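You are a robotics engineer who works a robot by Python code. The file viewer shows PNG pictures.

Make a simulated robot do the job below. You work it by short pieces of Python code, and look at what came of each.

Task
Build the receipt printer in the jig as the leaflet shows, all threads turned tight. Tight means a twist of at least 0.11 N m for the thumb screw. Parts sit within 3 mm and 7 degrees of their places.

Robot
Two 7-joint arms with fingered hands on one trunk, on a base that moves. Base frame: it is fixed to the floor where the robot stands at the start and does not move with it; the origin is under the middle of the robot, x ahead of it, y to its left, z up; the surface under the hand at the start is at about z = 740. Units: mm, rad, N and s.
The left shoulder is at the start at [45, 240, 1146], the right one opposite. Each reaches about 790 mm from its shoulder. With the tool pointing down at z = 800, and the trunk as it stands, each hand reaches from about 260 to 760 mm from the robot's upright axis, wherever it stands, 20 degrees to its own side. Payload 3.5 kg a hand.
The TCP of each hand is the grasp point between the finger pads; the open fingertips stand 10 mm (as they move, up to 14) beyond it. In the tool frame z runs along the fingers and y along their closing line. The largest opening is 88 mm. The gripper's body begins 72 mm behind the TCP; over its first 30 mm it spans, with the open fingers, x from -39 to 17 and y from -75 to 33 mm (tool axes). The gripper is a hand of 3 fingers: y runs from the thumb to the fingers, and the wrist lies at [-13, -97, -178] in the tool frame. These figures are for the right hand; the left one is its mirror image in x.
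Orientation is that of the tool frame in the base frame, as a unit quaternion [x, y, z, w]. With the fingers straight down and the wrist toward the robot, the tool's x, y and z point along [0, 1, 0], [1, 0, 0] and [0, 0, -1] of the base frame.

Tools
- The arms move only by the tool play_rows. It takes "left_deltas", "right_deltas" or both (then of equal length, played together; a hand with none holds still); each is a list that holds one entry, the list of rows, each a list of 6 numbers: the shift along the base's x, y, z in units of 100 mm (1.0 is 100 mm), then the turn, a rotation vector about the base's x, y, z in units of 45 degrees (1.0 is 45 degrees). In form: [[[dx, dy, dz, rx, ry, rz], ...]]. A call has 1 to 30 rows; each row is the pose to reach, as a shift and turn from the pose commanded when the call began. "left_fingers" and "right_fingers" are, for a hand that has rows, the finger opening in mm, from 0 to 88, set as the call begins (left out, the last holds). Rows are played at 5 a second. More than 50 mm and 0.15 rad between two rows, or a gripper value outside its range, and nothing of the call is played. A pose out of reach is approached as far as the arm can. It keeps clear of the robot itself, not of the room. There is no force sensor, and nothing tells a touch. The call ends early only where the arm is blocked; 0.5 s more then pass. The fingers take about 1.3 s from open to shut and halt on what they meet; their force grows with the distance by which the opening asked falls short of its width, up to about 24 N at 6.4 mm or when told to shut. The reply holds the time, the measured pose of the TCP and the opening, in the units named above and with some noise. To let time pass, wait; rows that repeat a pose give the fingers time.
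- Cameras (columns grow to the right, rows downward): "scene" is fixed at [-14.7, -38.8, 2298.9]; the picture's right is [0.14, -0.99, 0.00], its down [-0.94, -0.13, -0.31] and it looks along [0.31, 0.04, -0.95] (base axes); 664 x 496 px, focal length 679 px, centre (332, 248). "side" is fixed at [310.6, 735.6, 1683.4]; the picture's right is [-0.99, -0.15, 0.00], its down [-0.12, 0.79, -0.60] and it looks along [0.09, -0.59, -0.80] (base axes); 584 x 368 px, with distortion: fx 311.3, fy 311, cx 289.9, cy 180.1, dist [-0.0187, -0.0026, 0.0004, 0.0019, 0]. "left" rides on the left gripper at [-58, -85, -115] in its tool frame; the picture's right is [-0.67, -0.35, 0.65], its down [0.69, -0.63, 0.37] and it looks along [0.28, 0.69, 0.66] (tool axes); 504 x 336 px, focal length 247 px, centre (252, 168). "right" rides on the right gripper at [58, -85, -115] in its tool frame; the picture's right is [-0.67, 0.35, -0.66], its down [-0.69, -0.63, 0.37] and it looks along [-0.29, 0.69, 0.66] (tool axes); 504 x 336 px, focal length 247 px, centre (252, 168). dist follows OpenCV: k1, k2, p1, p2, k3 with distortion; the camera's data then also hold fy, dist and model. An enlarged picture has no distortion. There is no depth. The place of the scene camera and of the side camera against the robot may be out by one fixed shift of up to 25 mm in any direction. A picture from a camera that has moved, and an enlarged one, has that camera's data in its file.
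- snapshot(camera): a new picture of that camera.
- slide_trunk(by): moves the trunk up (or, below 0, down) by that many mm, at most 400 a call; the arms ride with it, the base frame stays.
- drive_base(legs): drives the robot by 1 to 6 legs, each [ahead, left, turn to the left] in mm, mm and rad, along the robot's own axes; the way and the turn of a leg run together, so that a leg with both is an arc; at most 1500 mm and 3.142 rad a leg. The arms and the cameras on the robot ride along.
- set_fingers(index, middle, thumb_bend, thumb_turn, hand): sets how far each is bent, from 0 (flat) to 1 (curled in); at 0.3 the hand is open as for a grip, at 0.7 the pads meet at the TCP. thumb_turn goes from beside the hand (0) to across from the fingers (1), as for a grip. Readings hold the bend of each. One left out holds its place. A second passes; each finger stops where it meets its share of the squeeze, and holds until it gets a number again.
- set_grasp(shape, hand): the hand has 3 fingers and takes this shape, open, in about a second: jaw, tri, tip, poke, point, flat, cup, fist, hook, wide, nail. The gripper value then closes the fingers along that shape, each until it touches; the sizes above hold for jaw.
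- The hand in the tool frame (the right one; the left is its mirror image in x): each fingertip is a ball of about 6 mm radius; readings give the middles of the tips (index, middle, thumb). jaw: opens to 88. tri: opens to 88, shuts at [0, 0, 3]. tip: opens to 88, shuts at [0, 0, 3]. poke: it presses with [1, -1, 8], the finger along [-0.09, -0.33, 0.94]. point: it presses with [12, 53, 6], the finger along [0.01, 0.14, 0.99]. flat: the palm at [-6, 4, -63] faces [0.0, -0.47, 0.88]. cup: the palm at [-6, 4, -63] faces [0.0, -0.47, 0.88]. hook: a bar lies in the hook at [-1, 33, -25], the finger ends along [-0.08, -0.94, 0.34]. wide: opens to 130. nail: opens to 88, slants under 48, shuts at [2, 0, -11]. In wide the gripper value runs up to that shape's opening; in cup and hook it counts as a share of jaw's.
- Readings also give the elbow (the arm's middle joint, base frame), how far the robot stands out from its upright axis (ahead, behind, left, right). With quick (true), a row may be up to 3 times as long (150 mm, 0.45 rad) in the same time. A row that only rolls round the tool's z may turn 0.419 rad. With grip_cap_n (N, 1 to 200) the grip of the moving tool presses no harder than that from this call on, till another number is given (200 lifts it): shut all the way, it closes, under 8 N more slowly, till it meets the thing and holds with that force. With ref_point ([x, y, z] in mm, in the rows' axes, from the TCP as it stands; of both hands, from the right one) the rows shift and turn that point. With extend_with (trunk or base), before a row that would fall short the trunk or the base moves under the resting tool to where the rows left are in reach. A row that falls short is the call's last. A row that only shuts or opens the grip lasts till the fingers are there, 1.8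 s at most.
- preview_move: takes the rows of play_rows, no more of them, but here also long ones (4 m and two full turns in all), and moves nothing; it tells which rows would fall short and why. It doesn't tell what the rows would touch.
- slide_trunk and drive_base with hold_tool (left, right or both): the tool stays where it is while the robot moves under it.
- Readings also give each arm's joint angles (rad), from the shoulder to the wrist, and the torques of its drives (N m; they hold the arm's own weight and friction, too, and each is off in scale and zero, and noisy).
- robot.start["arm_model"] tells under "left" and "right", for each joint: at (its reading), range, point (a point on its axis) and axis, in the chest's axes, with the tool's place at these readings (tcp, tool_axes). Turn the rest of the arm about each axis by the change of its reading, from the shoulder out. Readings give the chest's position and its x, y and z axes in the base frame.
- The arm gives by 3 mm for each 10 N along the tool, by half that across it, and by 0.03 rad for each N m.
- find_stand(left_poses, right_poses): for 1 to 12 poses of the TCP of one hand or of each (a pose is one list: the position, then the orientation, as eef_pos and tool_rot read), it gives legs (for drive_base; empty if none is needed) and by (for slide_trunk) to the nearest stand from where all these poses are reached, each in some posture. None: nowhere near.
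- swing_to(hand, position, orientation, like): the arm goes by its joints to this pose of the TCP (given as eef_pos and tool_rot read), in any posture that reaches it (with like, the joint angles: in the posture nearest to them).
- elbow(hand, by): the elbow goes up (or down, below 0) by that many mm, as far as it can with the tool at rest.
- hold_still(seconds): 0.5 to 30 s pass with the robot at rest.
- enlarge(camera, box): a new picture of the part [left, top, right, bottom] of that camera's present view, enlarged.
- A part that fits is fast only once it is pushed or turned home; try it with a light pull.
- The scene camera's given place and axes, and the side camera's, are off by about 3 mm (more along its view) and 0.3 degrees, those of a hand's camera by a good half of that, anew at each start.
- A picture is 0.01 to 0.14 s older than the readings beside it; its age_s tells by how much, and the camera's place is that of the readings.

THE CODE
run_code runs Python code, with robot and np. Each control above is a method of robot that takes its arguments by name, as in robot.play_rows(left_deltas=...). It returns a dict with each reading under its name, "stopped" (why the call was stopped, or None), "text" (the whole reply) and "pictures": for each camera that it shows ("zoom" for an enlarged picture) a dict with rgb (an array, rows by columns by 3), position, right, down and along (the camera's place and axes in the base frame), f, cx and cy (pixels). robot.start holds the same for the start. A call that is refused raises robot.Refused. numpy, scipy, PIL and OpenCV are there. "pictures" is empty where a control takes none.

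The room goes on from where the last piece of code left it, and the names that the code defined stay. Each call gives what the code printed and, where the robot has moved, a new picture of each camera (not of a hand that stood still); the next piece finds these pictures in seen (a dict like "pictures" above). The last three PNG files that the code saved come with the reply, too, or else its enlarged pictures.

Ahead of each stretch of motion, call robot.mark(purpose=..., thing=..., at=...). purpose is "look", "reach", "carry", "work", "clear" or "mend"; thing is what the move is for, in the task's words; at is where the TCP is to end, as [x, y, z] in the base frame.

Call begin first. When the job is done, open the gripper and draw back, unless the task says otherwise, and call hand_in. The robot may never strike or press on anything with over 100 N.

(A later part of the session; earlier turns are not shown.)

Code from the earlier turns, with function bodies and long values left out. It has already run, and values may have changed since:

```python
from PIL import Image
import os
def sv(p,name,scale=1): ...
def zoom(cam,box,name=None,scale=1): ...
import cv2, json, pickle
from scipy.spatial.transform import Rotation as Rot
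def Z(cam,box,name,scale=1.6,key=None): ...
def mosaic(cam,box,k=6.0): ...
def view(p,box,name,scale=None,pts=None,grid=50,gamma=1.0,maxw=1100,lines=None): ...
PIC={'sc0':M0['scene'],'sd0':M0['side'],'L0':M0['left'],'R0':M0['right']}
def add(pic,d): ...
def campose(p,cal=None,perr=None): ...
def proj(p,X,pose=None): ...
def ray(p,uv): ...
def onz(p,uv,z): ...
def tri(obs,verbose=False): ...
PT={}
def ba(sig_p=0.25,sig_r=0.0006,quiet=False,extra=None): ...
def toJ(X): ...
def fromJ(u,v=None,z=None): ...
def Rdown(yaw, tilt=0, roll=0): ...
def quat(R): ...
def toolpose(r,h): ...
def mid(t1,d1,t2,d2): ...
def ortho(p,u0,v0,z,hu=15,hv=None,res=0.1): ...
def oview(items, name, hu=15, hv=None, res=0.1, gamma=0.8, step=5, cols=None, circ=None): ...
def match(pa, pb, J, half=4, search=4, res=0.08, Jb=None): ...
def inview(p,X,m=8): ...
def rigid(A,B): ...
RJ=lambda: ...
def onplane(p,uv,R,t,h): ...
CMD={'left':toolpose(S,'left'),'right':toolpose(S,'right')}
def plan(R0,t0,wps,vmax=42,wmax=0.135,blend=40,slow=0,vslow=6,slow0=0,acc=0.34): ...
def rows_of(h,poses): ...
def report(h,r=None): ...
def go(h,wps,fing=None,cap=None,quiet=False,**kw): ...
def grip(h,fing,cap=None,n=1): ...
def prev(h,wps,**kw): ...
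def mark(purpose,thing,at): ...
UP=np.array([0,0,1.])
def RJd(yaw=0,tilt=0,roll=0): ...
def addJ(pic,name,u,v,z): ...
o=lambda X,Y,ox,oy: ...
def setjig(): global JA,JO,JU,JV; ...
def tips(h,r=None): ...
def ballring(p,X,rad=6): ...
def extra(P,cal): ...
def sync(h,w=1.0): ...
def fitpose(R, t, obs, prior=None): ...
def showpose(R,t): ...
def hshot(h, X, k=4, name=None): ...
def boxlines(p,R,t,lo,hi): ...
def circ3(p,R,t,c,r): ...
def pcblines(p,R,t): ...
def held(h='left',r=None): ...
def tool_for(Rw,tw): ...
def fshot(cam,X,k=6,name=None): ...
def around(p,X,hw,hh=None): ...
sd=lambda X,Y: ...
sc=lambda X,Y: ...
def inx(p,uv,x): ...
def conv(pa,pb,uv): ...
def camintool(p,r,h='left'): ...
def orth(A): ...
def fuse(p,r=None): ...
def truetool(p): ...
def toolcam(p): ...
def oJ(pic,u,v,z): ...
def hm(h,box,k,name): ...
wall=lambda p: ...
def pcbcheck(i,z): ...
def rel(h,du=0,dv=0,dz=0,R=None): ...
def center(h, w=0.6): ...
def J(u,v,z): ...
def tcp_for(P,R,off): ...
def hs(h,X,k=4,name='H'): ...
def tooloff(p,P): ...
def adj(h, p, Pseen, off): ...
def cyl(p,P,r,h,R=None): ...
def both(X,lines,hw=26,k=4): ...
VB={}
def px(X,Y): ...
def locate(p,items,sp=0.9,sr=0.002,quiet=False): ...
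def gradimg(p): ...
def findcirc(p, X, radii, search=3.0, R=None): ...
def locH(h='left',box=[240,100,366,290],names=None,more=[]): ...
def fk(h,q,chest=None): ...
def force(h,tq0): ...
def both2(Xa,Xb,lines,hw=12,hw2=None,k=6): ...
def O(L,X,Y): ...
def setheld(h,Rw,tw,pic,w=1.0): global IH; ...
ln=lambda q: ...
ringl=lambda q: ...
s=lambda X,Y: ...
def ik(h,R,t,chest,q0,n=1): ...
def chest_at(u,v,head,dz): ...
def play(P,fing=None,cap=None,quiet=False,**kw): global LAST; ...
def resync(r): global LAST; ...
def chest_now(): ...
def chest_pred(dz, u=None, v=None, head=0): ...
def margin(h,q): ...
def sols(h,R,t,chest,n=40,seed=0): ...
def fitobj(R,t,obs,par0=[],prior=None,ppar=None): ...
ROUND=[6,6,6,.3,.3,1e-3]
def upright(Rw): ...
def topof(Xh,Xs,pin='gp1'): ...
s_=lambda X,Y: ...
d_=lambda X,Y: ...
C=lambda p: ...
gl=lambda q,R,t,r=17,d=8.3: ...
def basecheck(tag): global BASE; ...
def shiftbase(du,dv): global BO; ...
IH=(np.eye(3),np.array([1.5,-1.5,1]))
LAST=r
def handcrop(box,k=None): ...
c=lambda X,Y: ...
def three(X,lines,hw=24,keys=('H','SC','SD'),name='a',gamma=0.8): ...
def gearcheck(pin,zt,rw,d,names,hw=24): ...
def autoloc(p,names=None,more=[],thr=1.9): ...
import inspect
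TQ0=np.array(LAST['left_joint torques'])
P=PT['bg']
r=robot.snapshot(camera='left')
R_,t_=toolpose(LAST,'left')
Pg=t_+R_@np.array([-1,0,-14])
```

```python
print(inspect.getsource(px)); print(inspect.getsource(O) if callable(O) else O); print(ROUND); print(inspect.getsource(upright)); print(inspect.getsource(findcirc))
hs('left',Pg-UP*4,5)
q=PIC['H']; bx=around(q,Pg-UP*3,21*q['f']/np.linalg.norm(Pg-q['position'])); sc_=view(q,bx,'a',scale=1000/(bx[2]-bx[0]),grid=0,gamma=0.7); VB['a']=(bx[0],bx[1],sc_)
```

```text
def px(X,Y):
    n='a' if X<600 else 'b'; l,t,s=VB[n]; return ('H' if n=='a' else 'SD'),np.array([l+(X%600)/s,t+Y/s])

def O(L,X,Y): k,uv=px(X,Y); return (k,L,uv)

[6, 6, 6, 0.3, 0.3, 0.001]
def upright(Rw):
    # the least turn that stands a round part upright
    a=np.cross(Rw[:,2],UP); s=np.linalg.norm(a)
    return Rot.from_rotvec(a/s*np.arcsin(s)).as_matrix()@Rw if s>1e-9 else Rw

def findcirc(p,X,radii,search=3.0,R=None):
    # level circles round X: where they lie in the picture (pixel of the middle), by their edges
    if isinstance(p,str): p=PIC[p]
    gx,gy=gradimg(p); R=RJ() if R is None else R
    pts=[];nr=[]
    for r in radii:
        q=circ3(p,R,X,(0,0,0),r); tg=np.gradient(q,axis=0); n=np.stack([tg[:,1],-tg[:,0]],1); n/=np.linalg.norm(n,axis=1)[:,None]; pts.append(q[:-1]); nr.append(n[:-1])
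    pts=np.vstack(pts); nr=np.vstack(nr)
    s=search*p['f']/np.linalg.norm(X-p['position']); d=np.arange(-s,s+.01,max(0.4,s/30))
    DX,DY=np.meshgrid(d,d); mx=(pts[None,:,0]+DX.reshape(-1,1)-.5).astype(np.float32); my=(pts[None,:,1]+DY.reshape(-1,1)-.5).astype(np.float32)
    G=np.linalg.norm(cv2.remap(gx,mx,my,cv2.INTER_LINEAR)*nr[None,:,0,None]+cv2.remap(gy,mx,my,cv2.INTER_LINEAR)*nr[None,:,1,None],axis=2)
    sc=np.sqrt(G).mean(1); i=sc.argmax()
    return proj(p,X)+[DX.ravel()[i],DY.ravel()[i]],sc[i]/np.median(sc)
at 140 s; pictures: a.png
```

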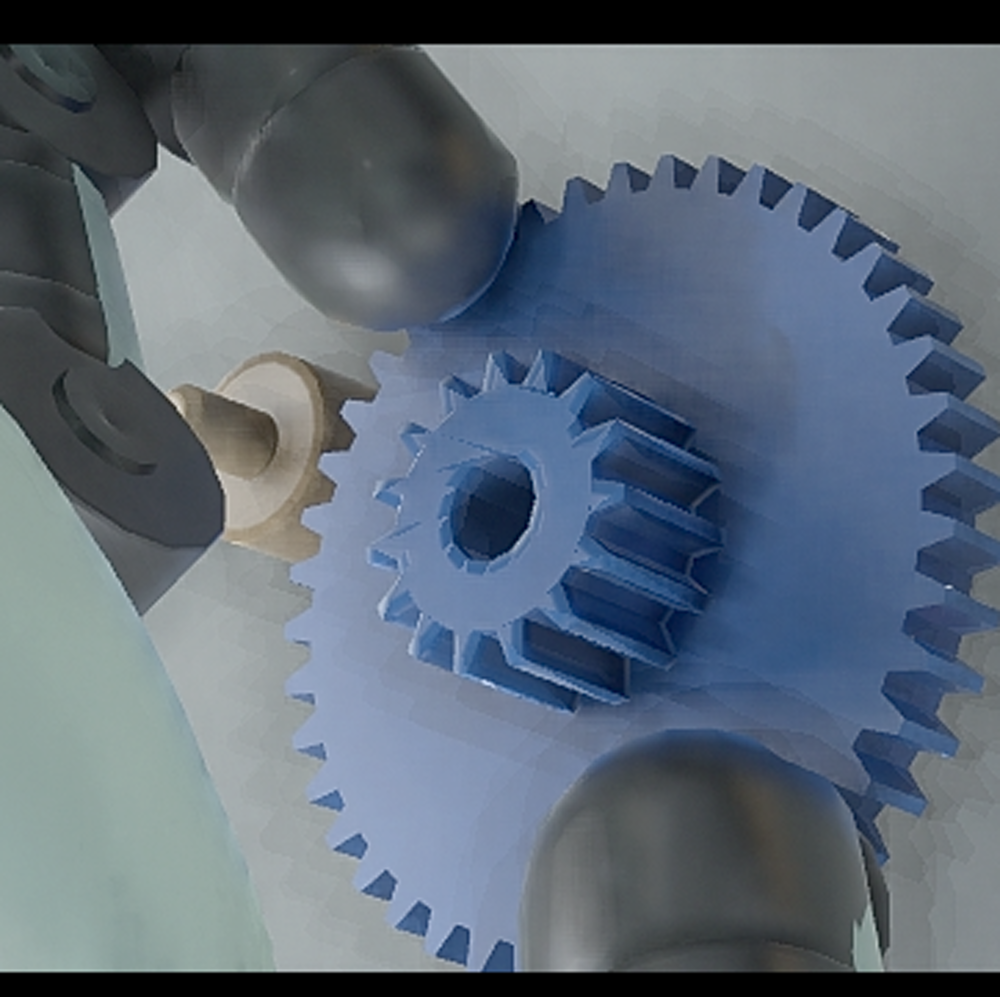

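```python
def OA(L,X,Y,k='H',n='a'): l,t,s=VB[n]; return (k,L,np.array([l+X/s,t+Y/s]))
wt=[(573,180),(617,165),(663,156),(711,156),(757,165),(799,185),(840,211),(877,245),(908,288),(933,337),(949,395),(956,456),(375,353),(344,403),(320,458),(303,514),(291,571),(286,630),(287,690),(295,745),(309,800),(330,848),(358,888),(393,925)]
pt_=[(541,351),(586,375),(617,421),(623,487),(510,657),(458,670),(413,653),(381,615),(369,552),(377,490),(405,430),(445,380),(493,353)]
obs=[OA(lambda p:('c',17.7,-p[0]),*x) for x in wt]+[OA(lambda p:('c',p[1],0),*x) for x in pt_]+[OA((0,0,0),490,511)]
Rw,tw=fitobj(RJ(),Pg,obs,[8,6.3],ROUND,[0.4,0.3])
print(tooloff('H',tw)); R_,t_=truetool('H'); print('axis in tool',R_.T@Rw[:,2])
```

```text
res/sigma [-0.2 -0.   0.4  0.4  0.4 -0.6 -0.5 -0.   0.1  0.5  0.  -0.7 -0.2  0.5  0.4  0.   0.  -0.3 -0.3 -0.3  0.3  0.5 -0.  -0.2  0.2  0.1  0.9  0.3 -1.2  0.2  0.3  0.6 -0.4
 -0.5 -1.   0.1  0.5  0.7 -1.4] par [7.22 6.63]
J [-134.86  -81.21  766.3 ] rot [1.96 2.06 0.  ]
[ -1.72  -2.12 -13.69]
axis in tool [-0.05 -0.01 -1.  ]
at 140 s; pictures: none, as the robot has not moved
```

```python
setheld('left',Rw,tw,'H',w=0.5)
Rt=upright(Rw); Pt=PT['gp2']+UP*(12+4)
t1,R1=tool_for(Rt,Pt); print(toJ(t1))
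Rc,tc=CMD['left']
a=tc.copy(); a[2]=824; b=t1.copy(); b[2]=824
w=[(a,Rc),(b,R1),(t1,R1)]
r=prev('left',w,blend=25,vmax=30,slow=12)
if 'every row' in r['text']:
    go('left',w,cap=3,blend=25,vmax=30,slow=12)
    print(LAST['left_fingertips'])
    Pg=held()[1]
    hs('left',Pg-UP*6,4); fshot('side',Pg,name='SD'); fshot('scene',Pg,name='SC')
    three(Pg-UP*4,lambda q:gl(q,*held(),17.7,7.2),hw=28)
```

```text
true-aim [-0.3  -0.02 -2.89] [-0.02  0.08  0.03]
in hand [ -1.72  -2.12 -13.69]
[  7.5  -53.08 788.4 ]
12 rows: every row is in reach
left fingertips at the last pose, as now bent (base frame): [[340.0, 190.0, 798.0], [323.0, 206.0, 834.0], [302.0, 200.0, 799.0]]
left t=143.1 J [  7.   -53.14 787.2 ] off [-0.5  -0.06 -1.2 ] rot off [ 0.06 -0.01  0.2 ] open 23.5 
[[-2.6, 17.3, -9.7], [8.4, -2.6, -44.9], [-1.7, -20.2, -11.8]]
at 143 s; pictures: scene, left, side, a.png
```

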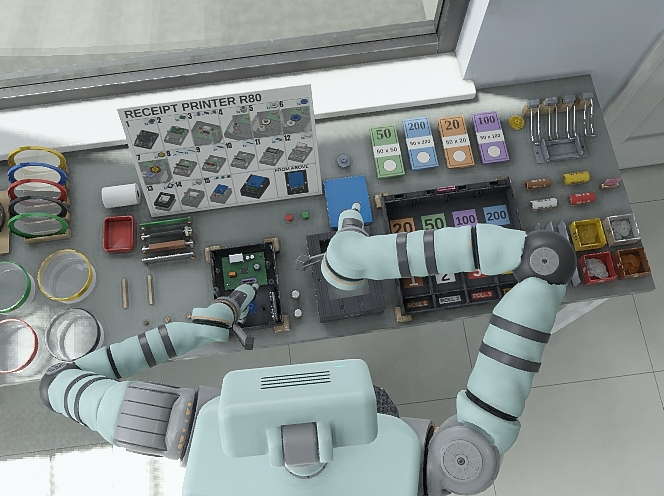

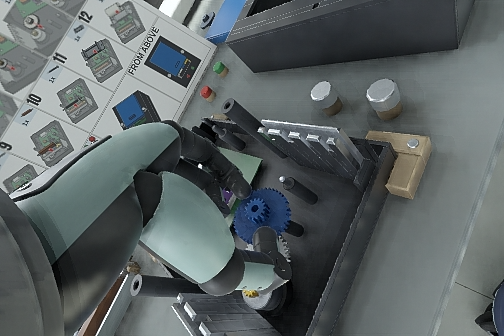

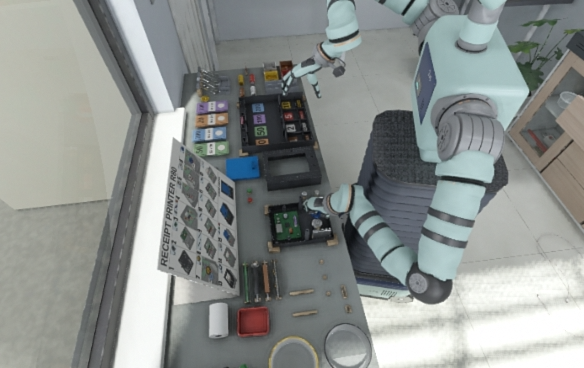

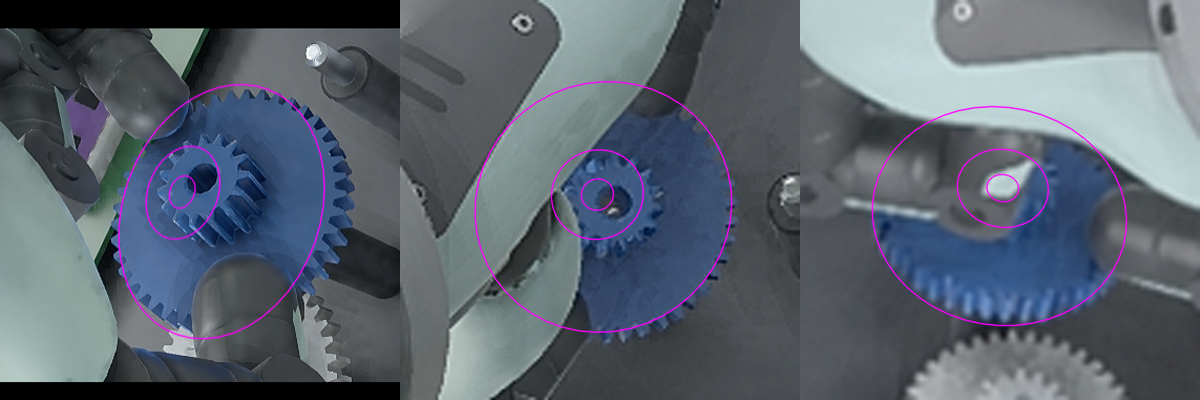

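```python
hs('left',Pg-UP*4,4.5)
locH('left',box=[210,85,430,200],names=['gp3','postR','jNR'])
q=PIC['H']; bx=around(q,Pg-UP*4+JU*2,22*q['f']/np.linalg.norm(Pg-q['position'])); sc_=view(q,bx,'a',scale=900/(bx[2]-bx[0]),grid=0,gamma=0.7); VB['a']=(bx[0],bx[1],sc_)
ims=[]
for k,n in(('SC','b'),('SD','c')):
    q=PIC[k]; bx=around(q,Pg-UP*4,22*q['f']/np.linalg.norm(Pg-q['position'])); sc_=view(q,bx,n,scale=600/(bx[2]-bx[0]),grid=0,gamma=0.7); VB[n]=(bx[0],bx[1],sc_); ims.append(cv2.resize(np.array(Image.open(n+'.png')),(600,600))); os.remove(n+'.png')
Image.fromarray(np.hstack(ims)).save('bc.png')
```

```text
[('gp3', 2.9), ('postR', 2.7), ('jNR', 2.6)]
perr [-0.64 -1.45  2.5 ] [ 0.16 -0.05 -0.18] res [ 0.1 -0.4 -0.2 -0.1  0.1  0.4]
at 143 s; pictures: a.png, bc.png
```

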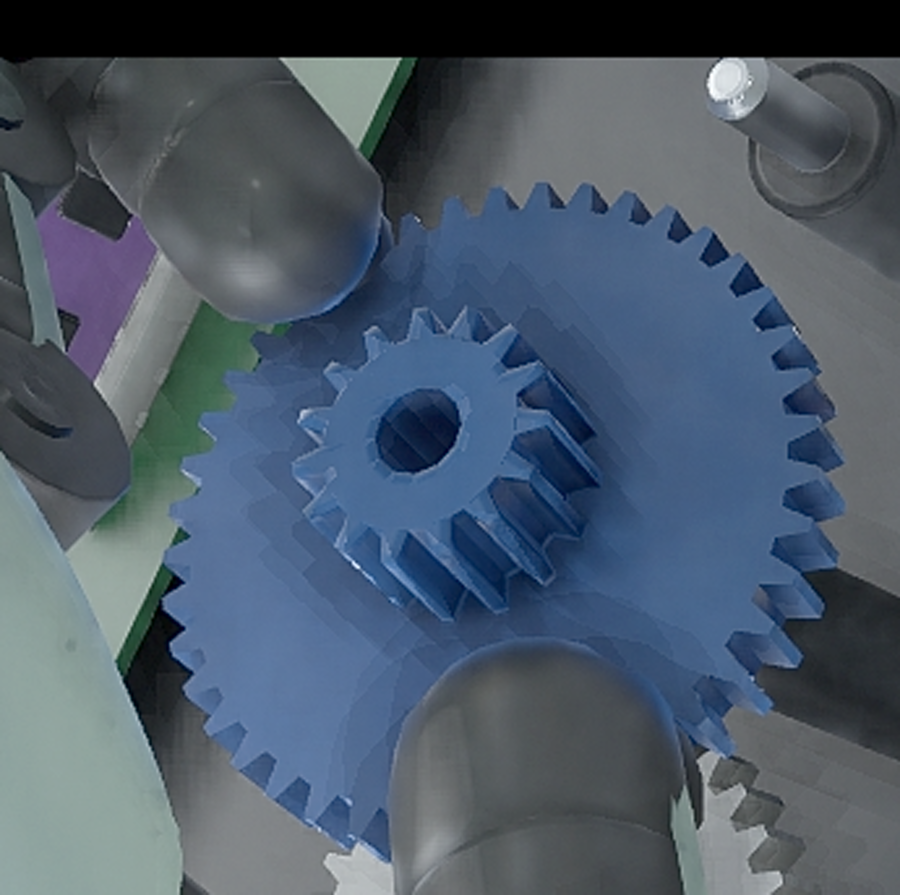

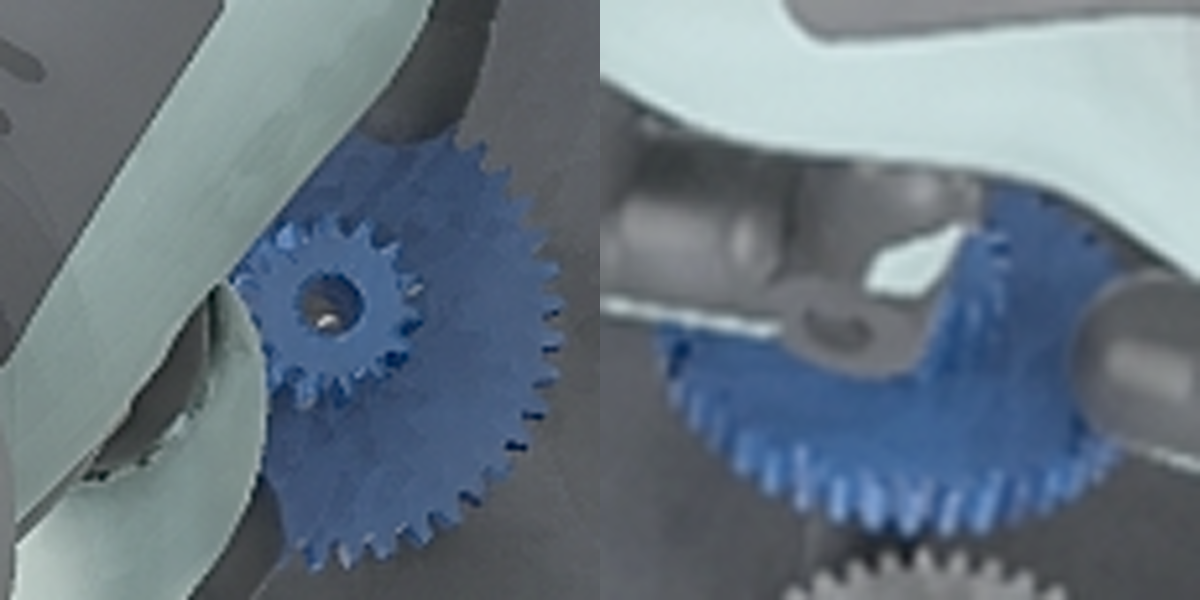

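```python
wt=[(408,215),(452,197),(497,187),(541,183),(584,184),(627,192),(667,207),(703,228),(737,256),(766,290),(789,328),(806,372),(816,420),(252,338),(227,375),(203,419),(184,463),(170,510),(164,557),(163,604),(171,650),(185,690),(206,728)]
pt_=[(419,310),(467,308),(510,325),(538,366),(546,418),(387,560),(337,543),(303,511),(294,468),(301,417),(328,368),(368,330)]
obs=[OA(lambda p:('c',17.7,-p[0]),*x) for x in wt]+[OA(lambda p:('c',p[1],0),*x) for x in pt_]+[OA((0,0,0),417,431)]+[OA((0,0,0),330,303,'SC','b')]*2
Rw,tw=fitobj(*held(),obs,[7.5,6.6],ROUND,[0.4,0.3])
print(tooloff('H',tw)); R_,t_=truetool('H'); print('axis in tool',R_.T@Rw[:,2], 'true tcp',toJ(t_), 'cmd',toJ(CMD['left'][1]))
print('bottom of hole',toJ(tw-Rw[:,2]*12),'pin',toJ(PT['gp2']))
three(tw-UP*4,lambda q:gl(q,Rw,tw,17.7,7.3),hw=24)
```

```text
res/sigma [ 0.1  0.7  0.4  0.2  0.4  0.4  0.2 -0.2 -0.3 -0.3  0.   0.4  1.  -0.2 -0.7 -0.9 -0.5  0.1  0.1  0.9  0.8  0.7  0.5 -0.4 -0.1  0.6 -0.2  0.4  0.1 -0.6  0.8 -0.3 -0.2
 -0.2  0.3  0.1 -0.5 -0.2  1.  -0.2  1. ] par [6.99 6.71]
J [  9.16 -56.87 801.48] rot [ 6.8  13.51  0.19]
[ -4.13  -1.24 -11.48]
axis in tool [-0.3   0.   -0.95] true tcp [  6.57 -54.11 789.81] cmd [  7.5  -53.08 788.4 ]
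bottom of hole [  6.36 -55.46 789.9 ] pin [  7.46 -55.3  786.18]
at 143 s; pictures: a.png
```

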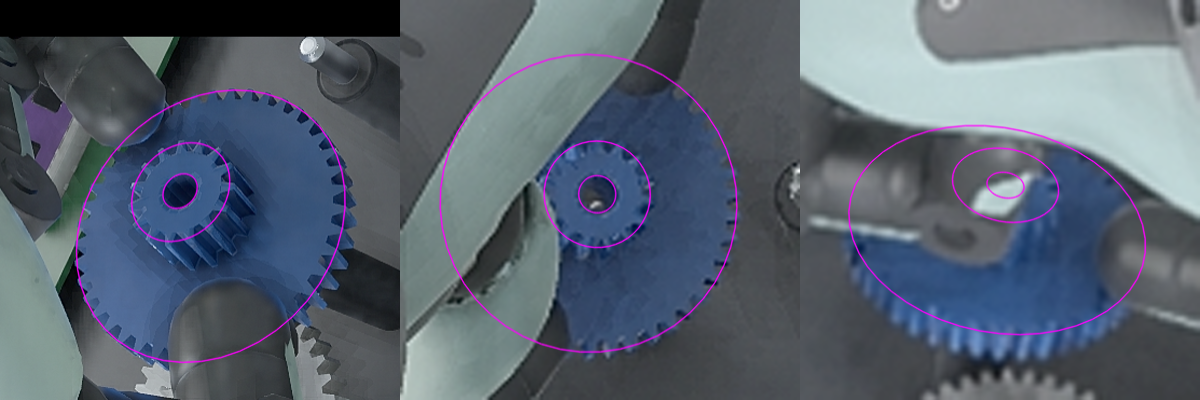

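```python
setheld('left',Rw,tw,'H',w=0.7)
Rt=upright(Rw); Pt=PT['gp2']+UP*(12+2.2)
t1,R1=tool_for(Rt,Pt); print(toJ(t1))
r=prev('left',[(t1,R1)],wmax=0.09)
if 'every row' in r['text']:
    go('left',[(t1,R1)],wmax=0.09)
    print(LAST['left_fingertips'])
    Pg=held()[1]
    hs('left',Pg-UP*4,4.5); fshot('side',Pg,name='SD'); fshot('scene',Pg,name='SC')
    locH('left',box=[200,60,430,200],names=['gp3','postR','jNR'])
    R_,t_=truetool('H'); Rw,tw=R_@IH[0],R_@IH[1]+t_; showpose(Rw,tw)
    three(Pg-UP*4,lambda q:gl(q,Rw,tw,17.7,7.2),hw=24)
```

```text
true-aim [-0.93 -1.03  1.41] [0.11 0.15 0.04]
in hand [ -4.13  -1.24 -11.48]
[  7.7  -53.96 788.19]
6 rows: every row is in reach
left fingertips at the last pose, as now bent (base frame): [[340.0, 192.0, 797.0], [325.0, 216.0, 827.0], [304.0, 201.0, 798.0]]
left t=144.8 J [  6.53 -51.23 787.5 ] off [-1.17  2.73 -0.69] rot off [-0.1  -0.    0.11] open 16.4 
[[-3.0, 12.1, -10.4], [7.8, -2.5, -41.7], [-2.6, -16.9, -10.8]]
[('gp3', 2.3), ('postR', 2.6), ('jNR', 2.4)]
perr [-0.52 -1.5   0.89] [ 0.24 -0.06 -0.2 ] res [ 0.3 -0.3 -0.2 -0.2 -0.   0.6]
J [  6.38 -54.53 800.43] rot [0.04 0.24 0.22]
at 146 s; pictures: scene, left, side, a.png
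```

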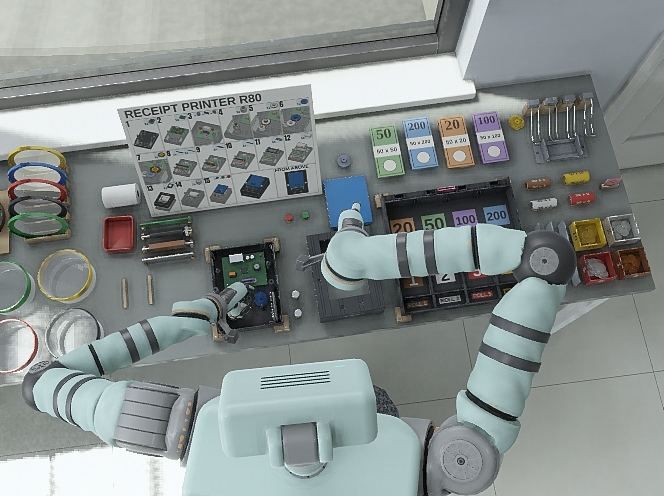

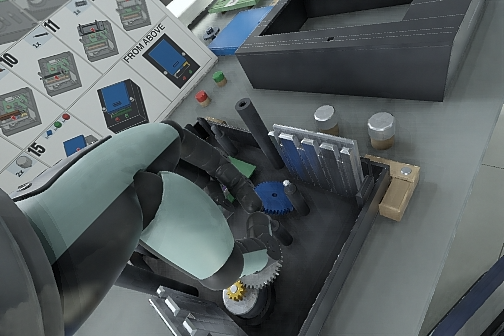

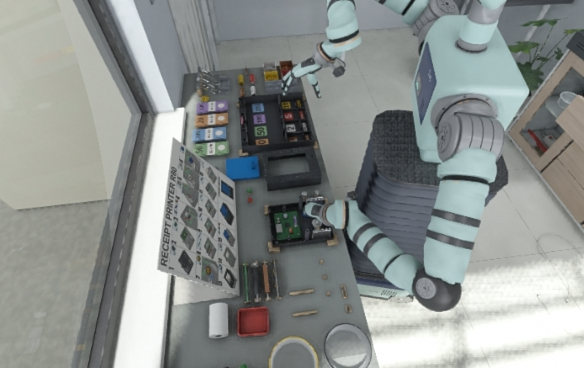

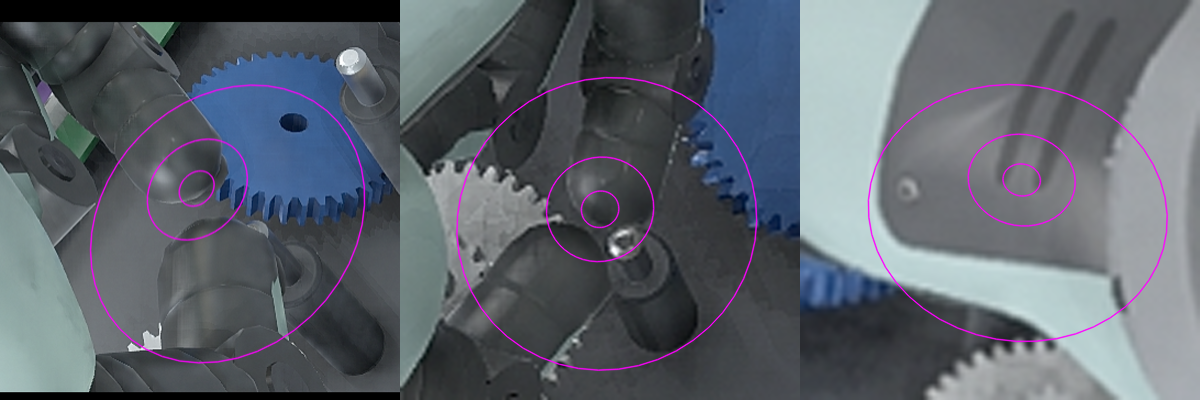

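```python
X=J(30,-28,755)
hs('left',X,4,name='H'); fshot('scene',X,name='SC'); fshot('side',X,name='SD')
locH('left',box=[200,60,430,200],names=['gp3','postR','jNR'])
for k,n,w in(('H','a',34),('SC','b',40),('SD','c',40)):
    q=PIC[k]; bx=around(q,X,w*q['f']/np.linalg.norm(X-q['position'])); sc_=view(q,bx,n,scale=800/(bx[2]-bx[0]),grid=0,gamma=0.6); VB[n]=(bx[0],bx[1],sc_)
print(LAST['left_fingertips'],LAST['left_opening'])
```

```text
[('gp3', 2.3), ('postR', 2.6), ('jNR', 2.4)]
perr [-0.51 -1.54  0.95] [ 0.25 -0.08 -0.21] res [ 0.3 -0.3 -0.2 -0.2 -0.1  0.6]
[[-3.0, 12.1, -10.4], [7.8, -2.5, -41.7], [-2.6, -16.9, -10.8]] 16.4
at 146 s; pictures: a.png, b.png, c.png
```

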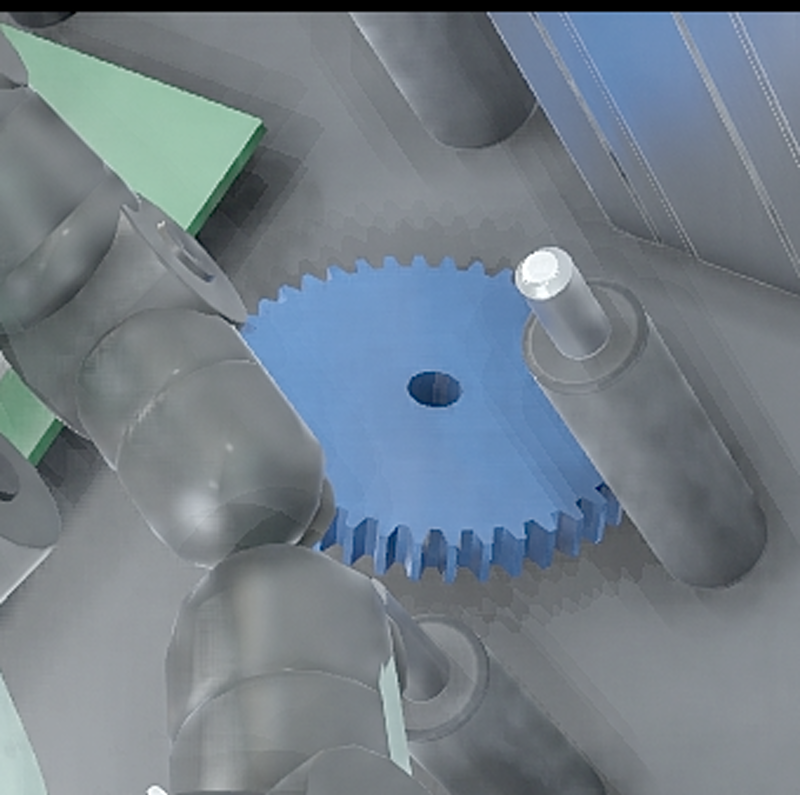

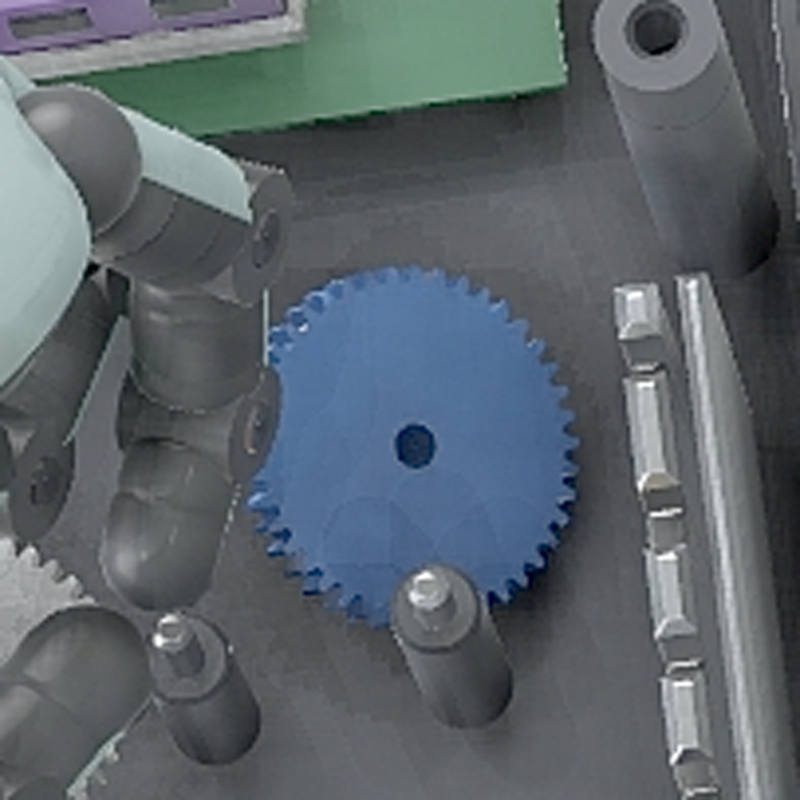

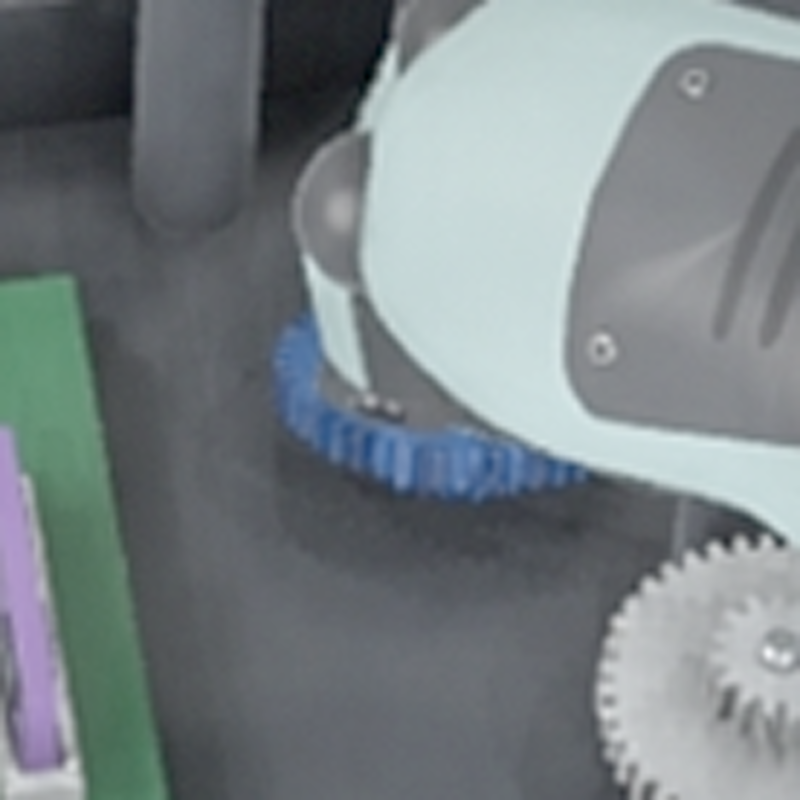

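```python
wt=[(263,300),(286,286),(308,276),(334,267),(362,259),(391,256),(420,256),(449,257),(478,262),(508,271),(387,535),(415,541),(448,545),(483,543),(515,538),(547,531),(576,518)]
ws=[(400,267),(460,277),(526,320),(565,385),(578,440),(575,487),(550,555),(495,605),(248,500),(272,555),(322,597),(290,315),(340,278)]
obs=[OA(('c',17.7,0),*x) for x in wt]+[OA(('c',17.7,0),*x,'SC','b') for x in ws]+[OA((0,0,0),435,389)]*2+[OA((0,0,0),414,446,'SC','b')]*2
R0=Rot.from_rotvec(JV*0.4).as_matrix()@RJ()
Rf,tf=fitobj(R0,J(32,-31,757),obs,[],[6,6,6,.5,.5,.001])
n=RJ().T@Rf[:,2]; print('normal',n,np.degrees(np.arccos(n[2])),'az',np.degrees(np.arctan2(n[1],n[0])))
A=np.linspace(0,2*np.pi,73)
for r_,z_ in((17.7,0),(17.7,-4.5),(6.6,-12)):
    c=np.array([toJ(tf+Rf@np.array([r_*np.cos(a),r_*np.sin(a),z_])) for a in A]); print(r_,z_,'low',c[c[:,2].argmin()],'high',c[c[:,2].argmax()])
three(tf,lambda q:[circ3(q,Rf,tf,(0,0,0),17.7),circ3(q,Rf,tf,(0,0,0),2.2),circ3(q,Rf,tf,(0,0,-4.5),17.7)],hw=26)
```

```text
res/sigma [ 1.2  0.4 -0.2 -0.3  0.7  0.1 -0.6 -0.2 -0.8 -2.1 -1.1 -0.3  0.7 -0.1 -0.6  0.2 -0.7 -0.2  0.5  1.8  1.8  2.3  1.9  2.2  1.   2.9  4.1  1.6  0.3  0.6  0.8 -0.3  0.8
 -0.3 -1.6 -0.4 -1.6 -0.4] par []
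J [ 30.6  -33.63 759.69] rot [ 9.77 29.61  1.98]
normal [ 0.49 -0.15  0.86] 31.173179593180976 az -17.242330585770446
17.7 0 low [ 45.   -38.33 750.53] high [ 16.21 -28.92 768.85]
17.7 -4.5 low [ 42.77 -37.64 746.68] high [ 13.98 -28.23 765.  ]
6.6 -12 low [ 30.04 -33.54 746.  ] high [ 19.3  -30.03 752.84]
at 146 s; pictures: a.png
```

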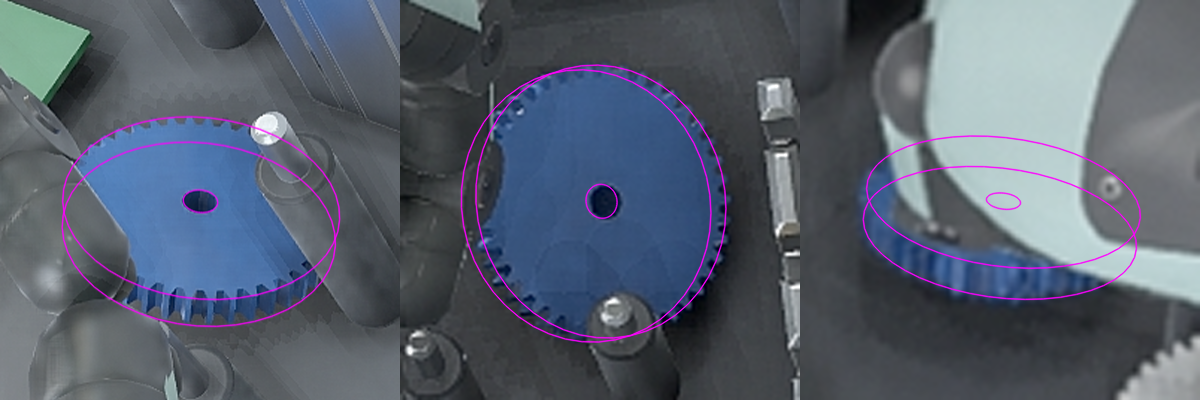

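```python
Cm=tf-Rf[:,2]*2.25; print('mid-plane centre',toJ(Cm))
gap=(PT['gp2']+PT['gp3'])/2
d=Cm-gap; d[2]=0; d/=np.linalg.norm(d); d[2]=-(d@Rf[:,2])/Rf[2,2]; ya=d/np.linalg.norm(d); print(RJ().T@ya)
def RfromY(ya,lean=0):
    za=-UP-ya*(-UP@ya); za/=np.linalg.norm(za); R=np.stack([np.cross(ya,za),ya,za],1)
    return Rot.from_rotvec(ya*np.radians(lean)).as_matrix()@R
Rp=RfromY(ya,-3); print(RJ().T@Rp)
Hv=Cm-Rp[:,2]*46
mark('mend','blue gear',Cm)
w=[rel('left',dz=12),(Hv,Rp)]
r=prev('left',w,blend=8)
if 'every row' in r['text']:
    go('left',w,blend=8)
    r=robot.set_grasp(shape='tip',hand='left'); LAST=r; print(r['left_fingertips'],r['left_opening'])
    grip('left',45,5); print(LAST['left_fingertips'])
```

```text
mid-plane centre [ 29.49 -33.28 757.76]
[ 0.39  0.92 -0.06]
[[-0.92  0.39  0.02]
 [ 0.39  0.92 -0.08]
 [-0.05 -0.06 -1.  ]]
5 rows: every row is in reach
left fingertips at the last pose, as now bent (base frame): [[355.0, 178.0, 812.0], [352.0, 192.0, 842.0], [344.0, 181.0, 814.0]]
left t=147.0 J [ 29.06 -27.48 802.7 ] off [ 0.68  2.26 -0.91] rot off [-0.14 -0.25  0.07] open 0.0 
[[0.4, 48.1, 2.3], [6.4, -3.2, -39.7], [-1.1, -46.8, 1.8]] 76.2
left t=149.7 J [ 29.52 -29.07 802.  ] off [ 1.14  0.66 -1.61] rot off [-0.14 -0.25  0.07] open 43.8 
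[[-0.3, 25.7, 3.3], [6.4, -3.2, -39.7], [-0.5, -30.2, 3.4]]
at 150 s; pictures: scene, left, side
```

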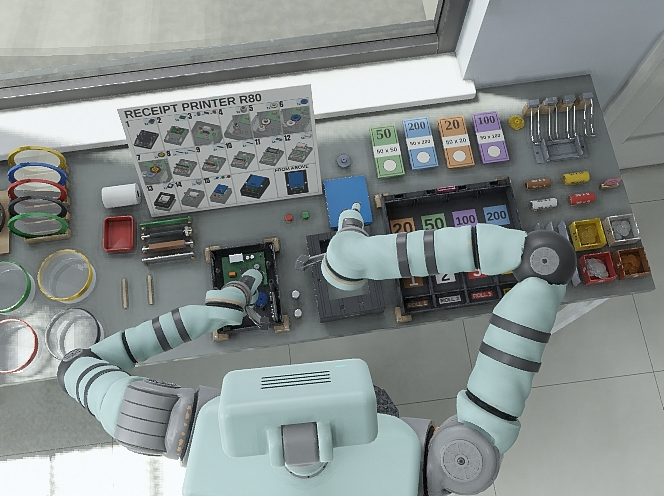

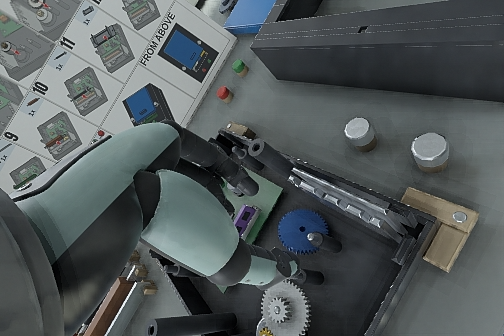

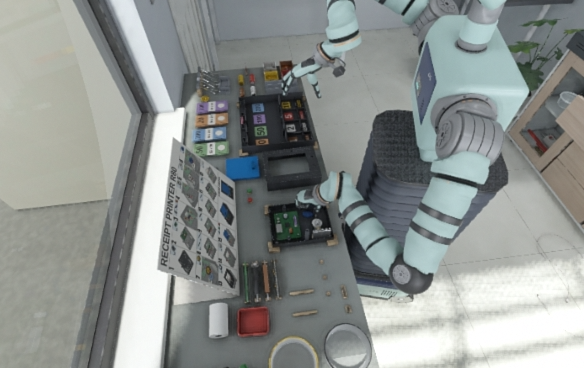

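```python
hm('left',[150,110,360,320],3,'H'); e=autoloc('H',['gp3','postR','gp1'])
R_,t_=truetool('H'); print('true',toJ(t_),'cmd',toJ(CMD['left'][1]))
Tg=Cm-R_@np.array([-0.8,-2.25,3.3]); D=t_-Tg; print('D',RJ().T@D)
fshot('scene',t_+UP*30,name='SC'); fshot('side',t_+UP*30,name='SD')
def ghost(q):
    L=[]
    for P,r,zs in((PT['postR'],6,(0,-10,-20)),(PT['gp2'],4.3,(-11,-20,-28)),(PT['gp3'],4.3,(-8,-20,-30))):
        for z in zs: L.append(circ3(q,RJ(),P+D,(0,0,z),r))
    L.append((circ3(q,Rf,tf+D,(0,0,-2.25),17.7),(0,255,255)))
    return L
for k,n,w in(('H','a',70),('SC','b',65),('SD','c',75)):
    q=PIC[k]; X=t_+UP*(10 if k=='H' else 35); bx=around(q,X,w*q['f']/np.linalg.norm(X-q['position']))
    if k=='H': bx=[0,0,q['rgb'].shape[1],q['rgb'].shape[0]]
    view(q,bx,n,scale=750/(bx[2]-bx[0]),grid=0,gamma=0.6,lines=ghost(q))
print(R_.T@(PT['postR']-Tg))
```

```text
[('gp3', 2.3), ('postR', 2.4), ('gp1', 2.3)]
perr [-0.46 -0.18  0.76] [-0.05 -0.04  0.04] res [ 0.1  0.2 -0.2 -0.1  0.1 -0.1]
true [ 28.21 -28.65 802.94] cmd [ 28.38 -29.74 803.61]
D [-1.32  2.   42.07]
[-26.52  26.37 -59.34]
at 150 s; pictures: a.png, b.png, c.png
```

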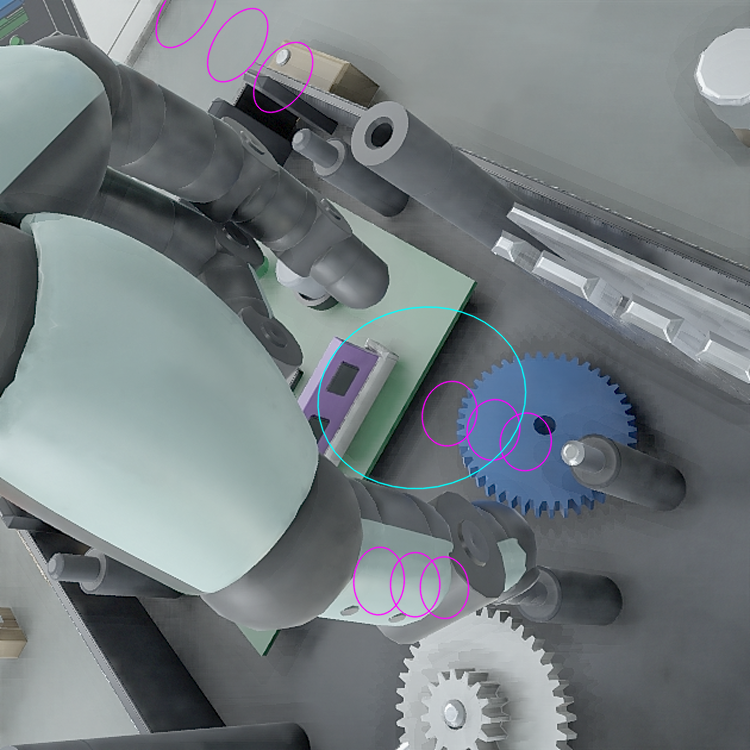

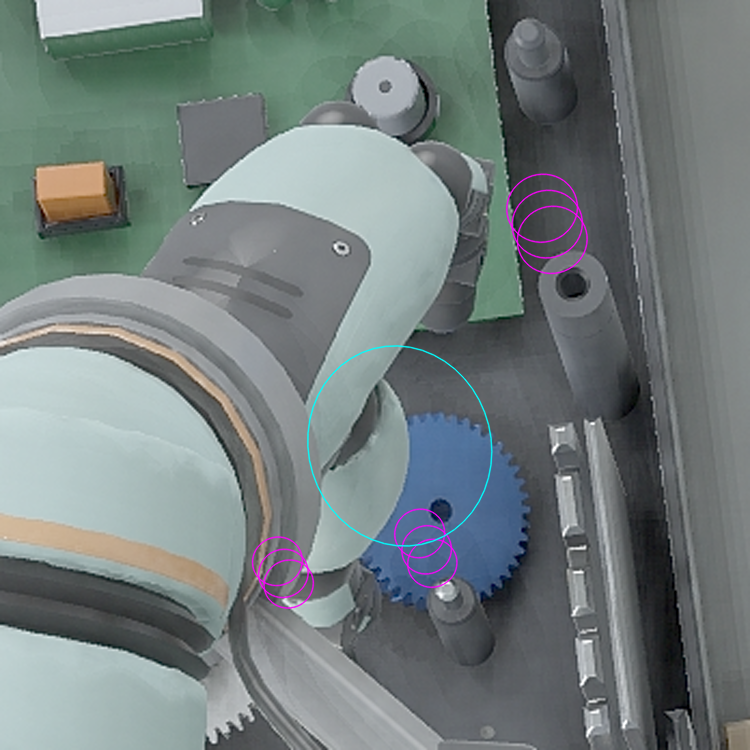

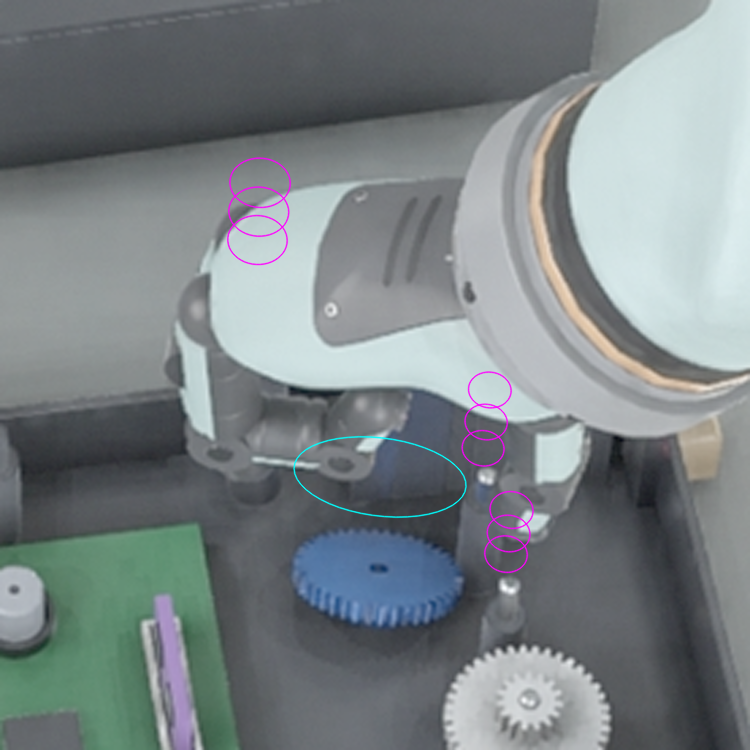

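```python
TQ0=np.array(LAST['left_joint torques'])
tgt=CMD['left'][1]-D+0.5*(t_-CMD['left'][1])
go('left',[(tgt-Rp[:,2]*9,Rp)],vmax=12)
print('force',force('left',TQ0),LAST['left_fingertips'])
hm('left',[220,110,360,300],4,'H'); e=autoloc('H',['gp3','postR','gp1'])
R_,t_=truetool('H'); print('true',toJ(t_),'cmd',toJ(CMD['left'][1]),'gear centre in tool',R_.T@(Cm-t_))
fshot('scene',Cm,name='SC'); fshot('side',Cm,name='SD')
gf=lambda q:[circ3(q,Rf,tf,(0,0,0),17.7),circ3(q,Rf,tf,(0,0,0),2.2)]
three(Cm+UP*5,gf,hw=38)
```

```text
left t=151.3 J [ 31.69 -29.51 769.1 ] off [ 2.29  0.99 -1.08] rot off [-0.14 -0.25  0.07] open 44.7 
force [-0.03  0.2   0.14] [[0.4, 27.8, 3.5], [6.4, -3.2, -39.7], [0.1, -28.9, 2.6]]
[('gp3', 2.2)]
perr [-0.51  0.2   0.21] [ 0.02 -0.    0.01] res [-0.  0.]
true [ 30.91 -29.17 769.22] cmd [ 29.4  -30.5  770.18] gear centre in tool [ 0.36 -3.63 11.7 ]
at 151 s; pictures: scene, left, side, a.png
```

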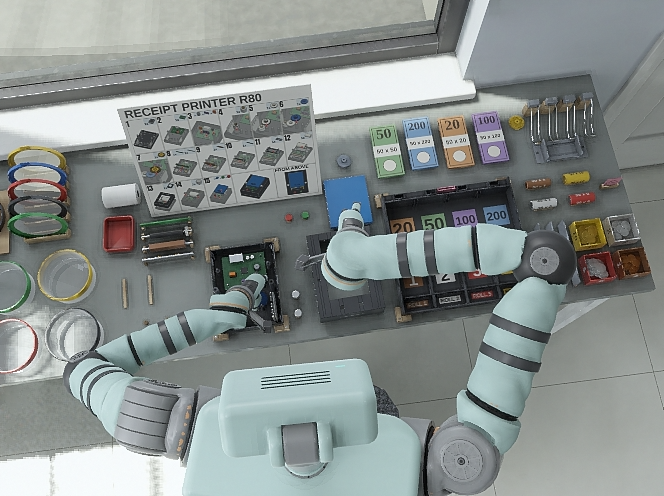

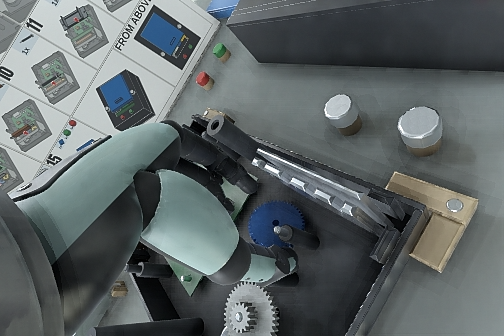

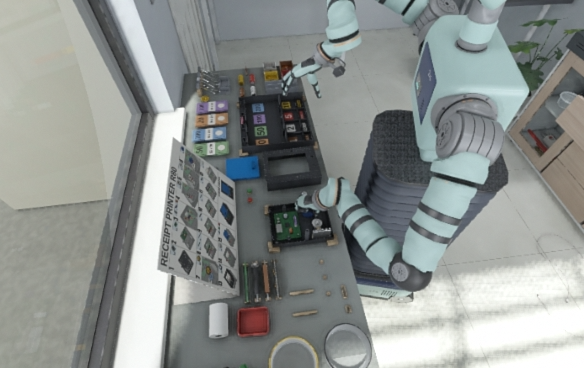

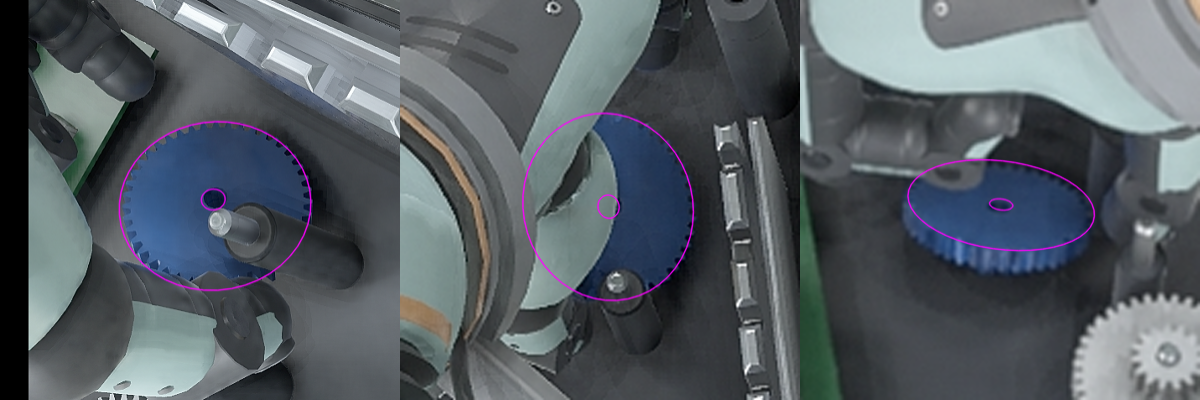

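```python
go('left',[(CMD['left'][1]+R_@np.array([0.3,-2.6,8.4]),Rp)],vmax=6)
print('force',force('left',TQ0),LAST['left_fingertips'])
hm('left',[200,100,340,300],4,'H'); e=autoloc('H',['gp3','postR','gp1'],more=[(tf,findcirc('H',tf,[2.2,17.3],R=Rf)[0])])
R_,t_=truetool('H'); print('true',toJ(t_),'cmd',toJ(CMD['left'][1]),'gear centre in tool',R_.T@(Cm-t_))
fshot('scene',Cm,name='SC'); fshot('side',Cm,name='SD')
def ball(q,X,r=6):
    c=proj(q,X); s=r*q['f']/np.linalg.norm(X-q['position']); A=np.linspace(0,2*np.pi,41); return (c+s*np.stack([np.cos(A),np.sin(A)],1),(0,255,255))
def balls(q,R,t,h='left',idx=(0,2)): return [ball(q,t+R@np.array(LAST[h+'_fingertips'][i])) for i in idx]
three(Cm+UP*2,lambda q:gf(q)+balls(q,R_,t_),hw=38)
```

```text
left t=152.4 J [ 30.15 -30.83 761.6 ] off [ 1.8   2.61 -0.35] rot off [-0.14 -0.25  0.07] open 44.7 
force [ 0.2   0.41 -0.09] [[0.4, 27.8, 3.5], [6.4, -3.2, -39.7], [0.1, -28.9, 2.6]]
[('gp3', 2.2)]
perr [ 0.14  0.14 -0.15] [ 0.07 -0.    0.05] res [-0.2  0.2  0.2 -0.2]
true [ 29.69 -30.84 761.44] cmd [ 28.35 -33.43 761.95] gear centre in tool [-0.55 -2.11  3.85]
at 152 s; pictures: scene, left, side, a.png
```

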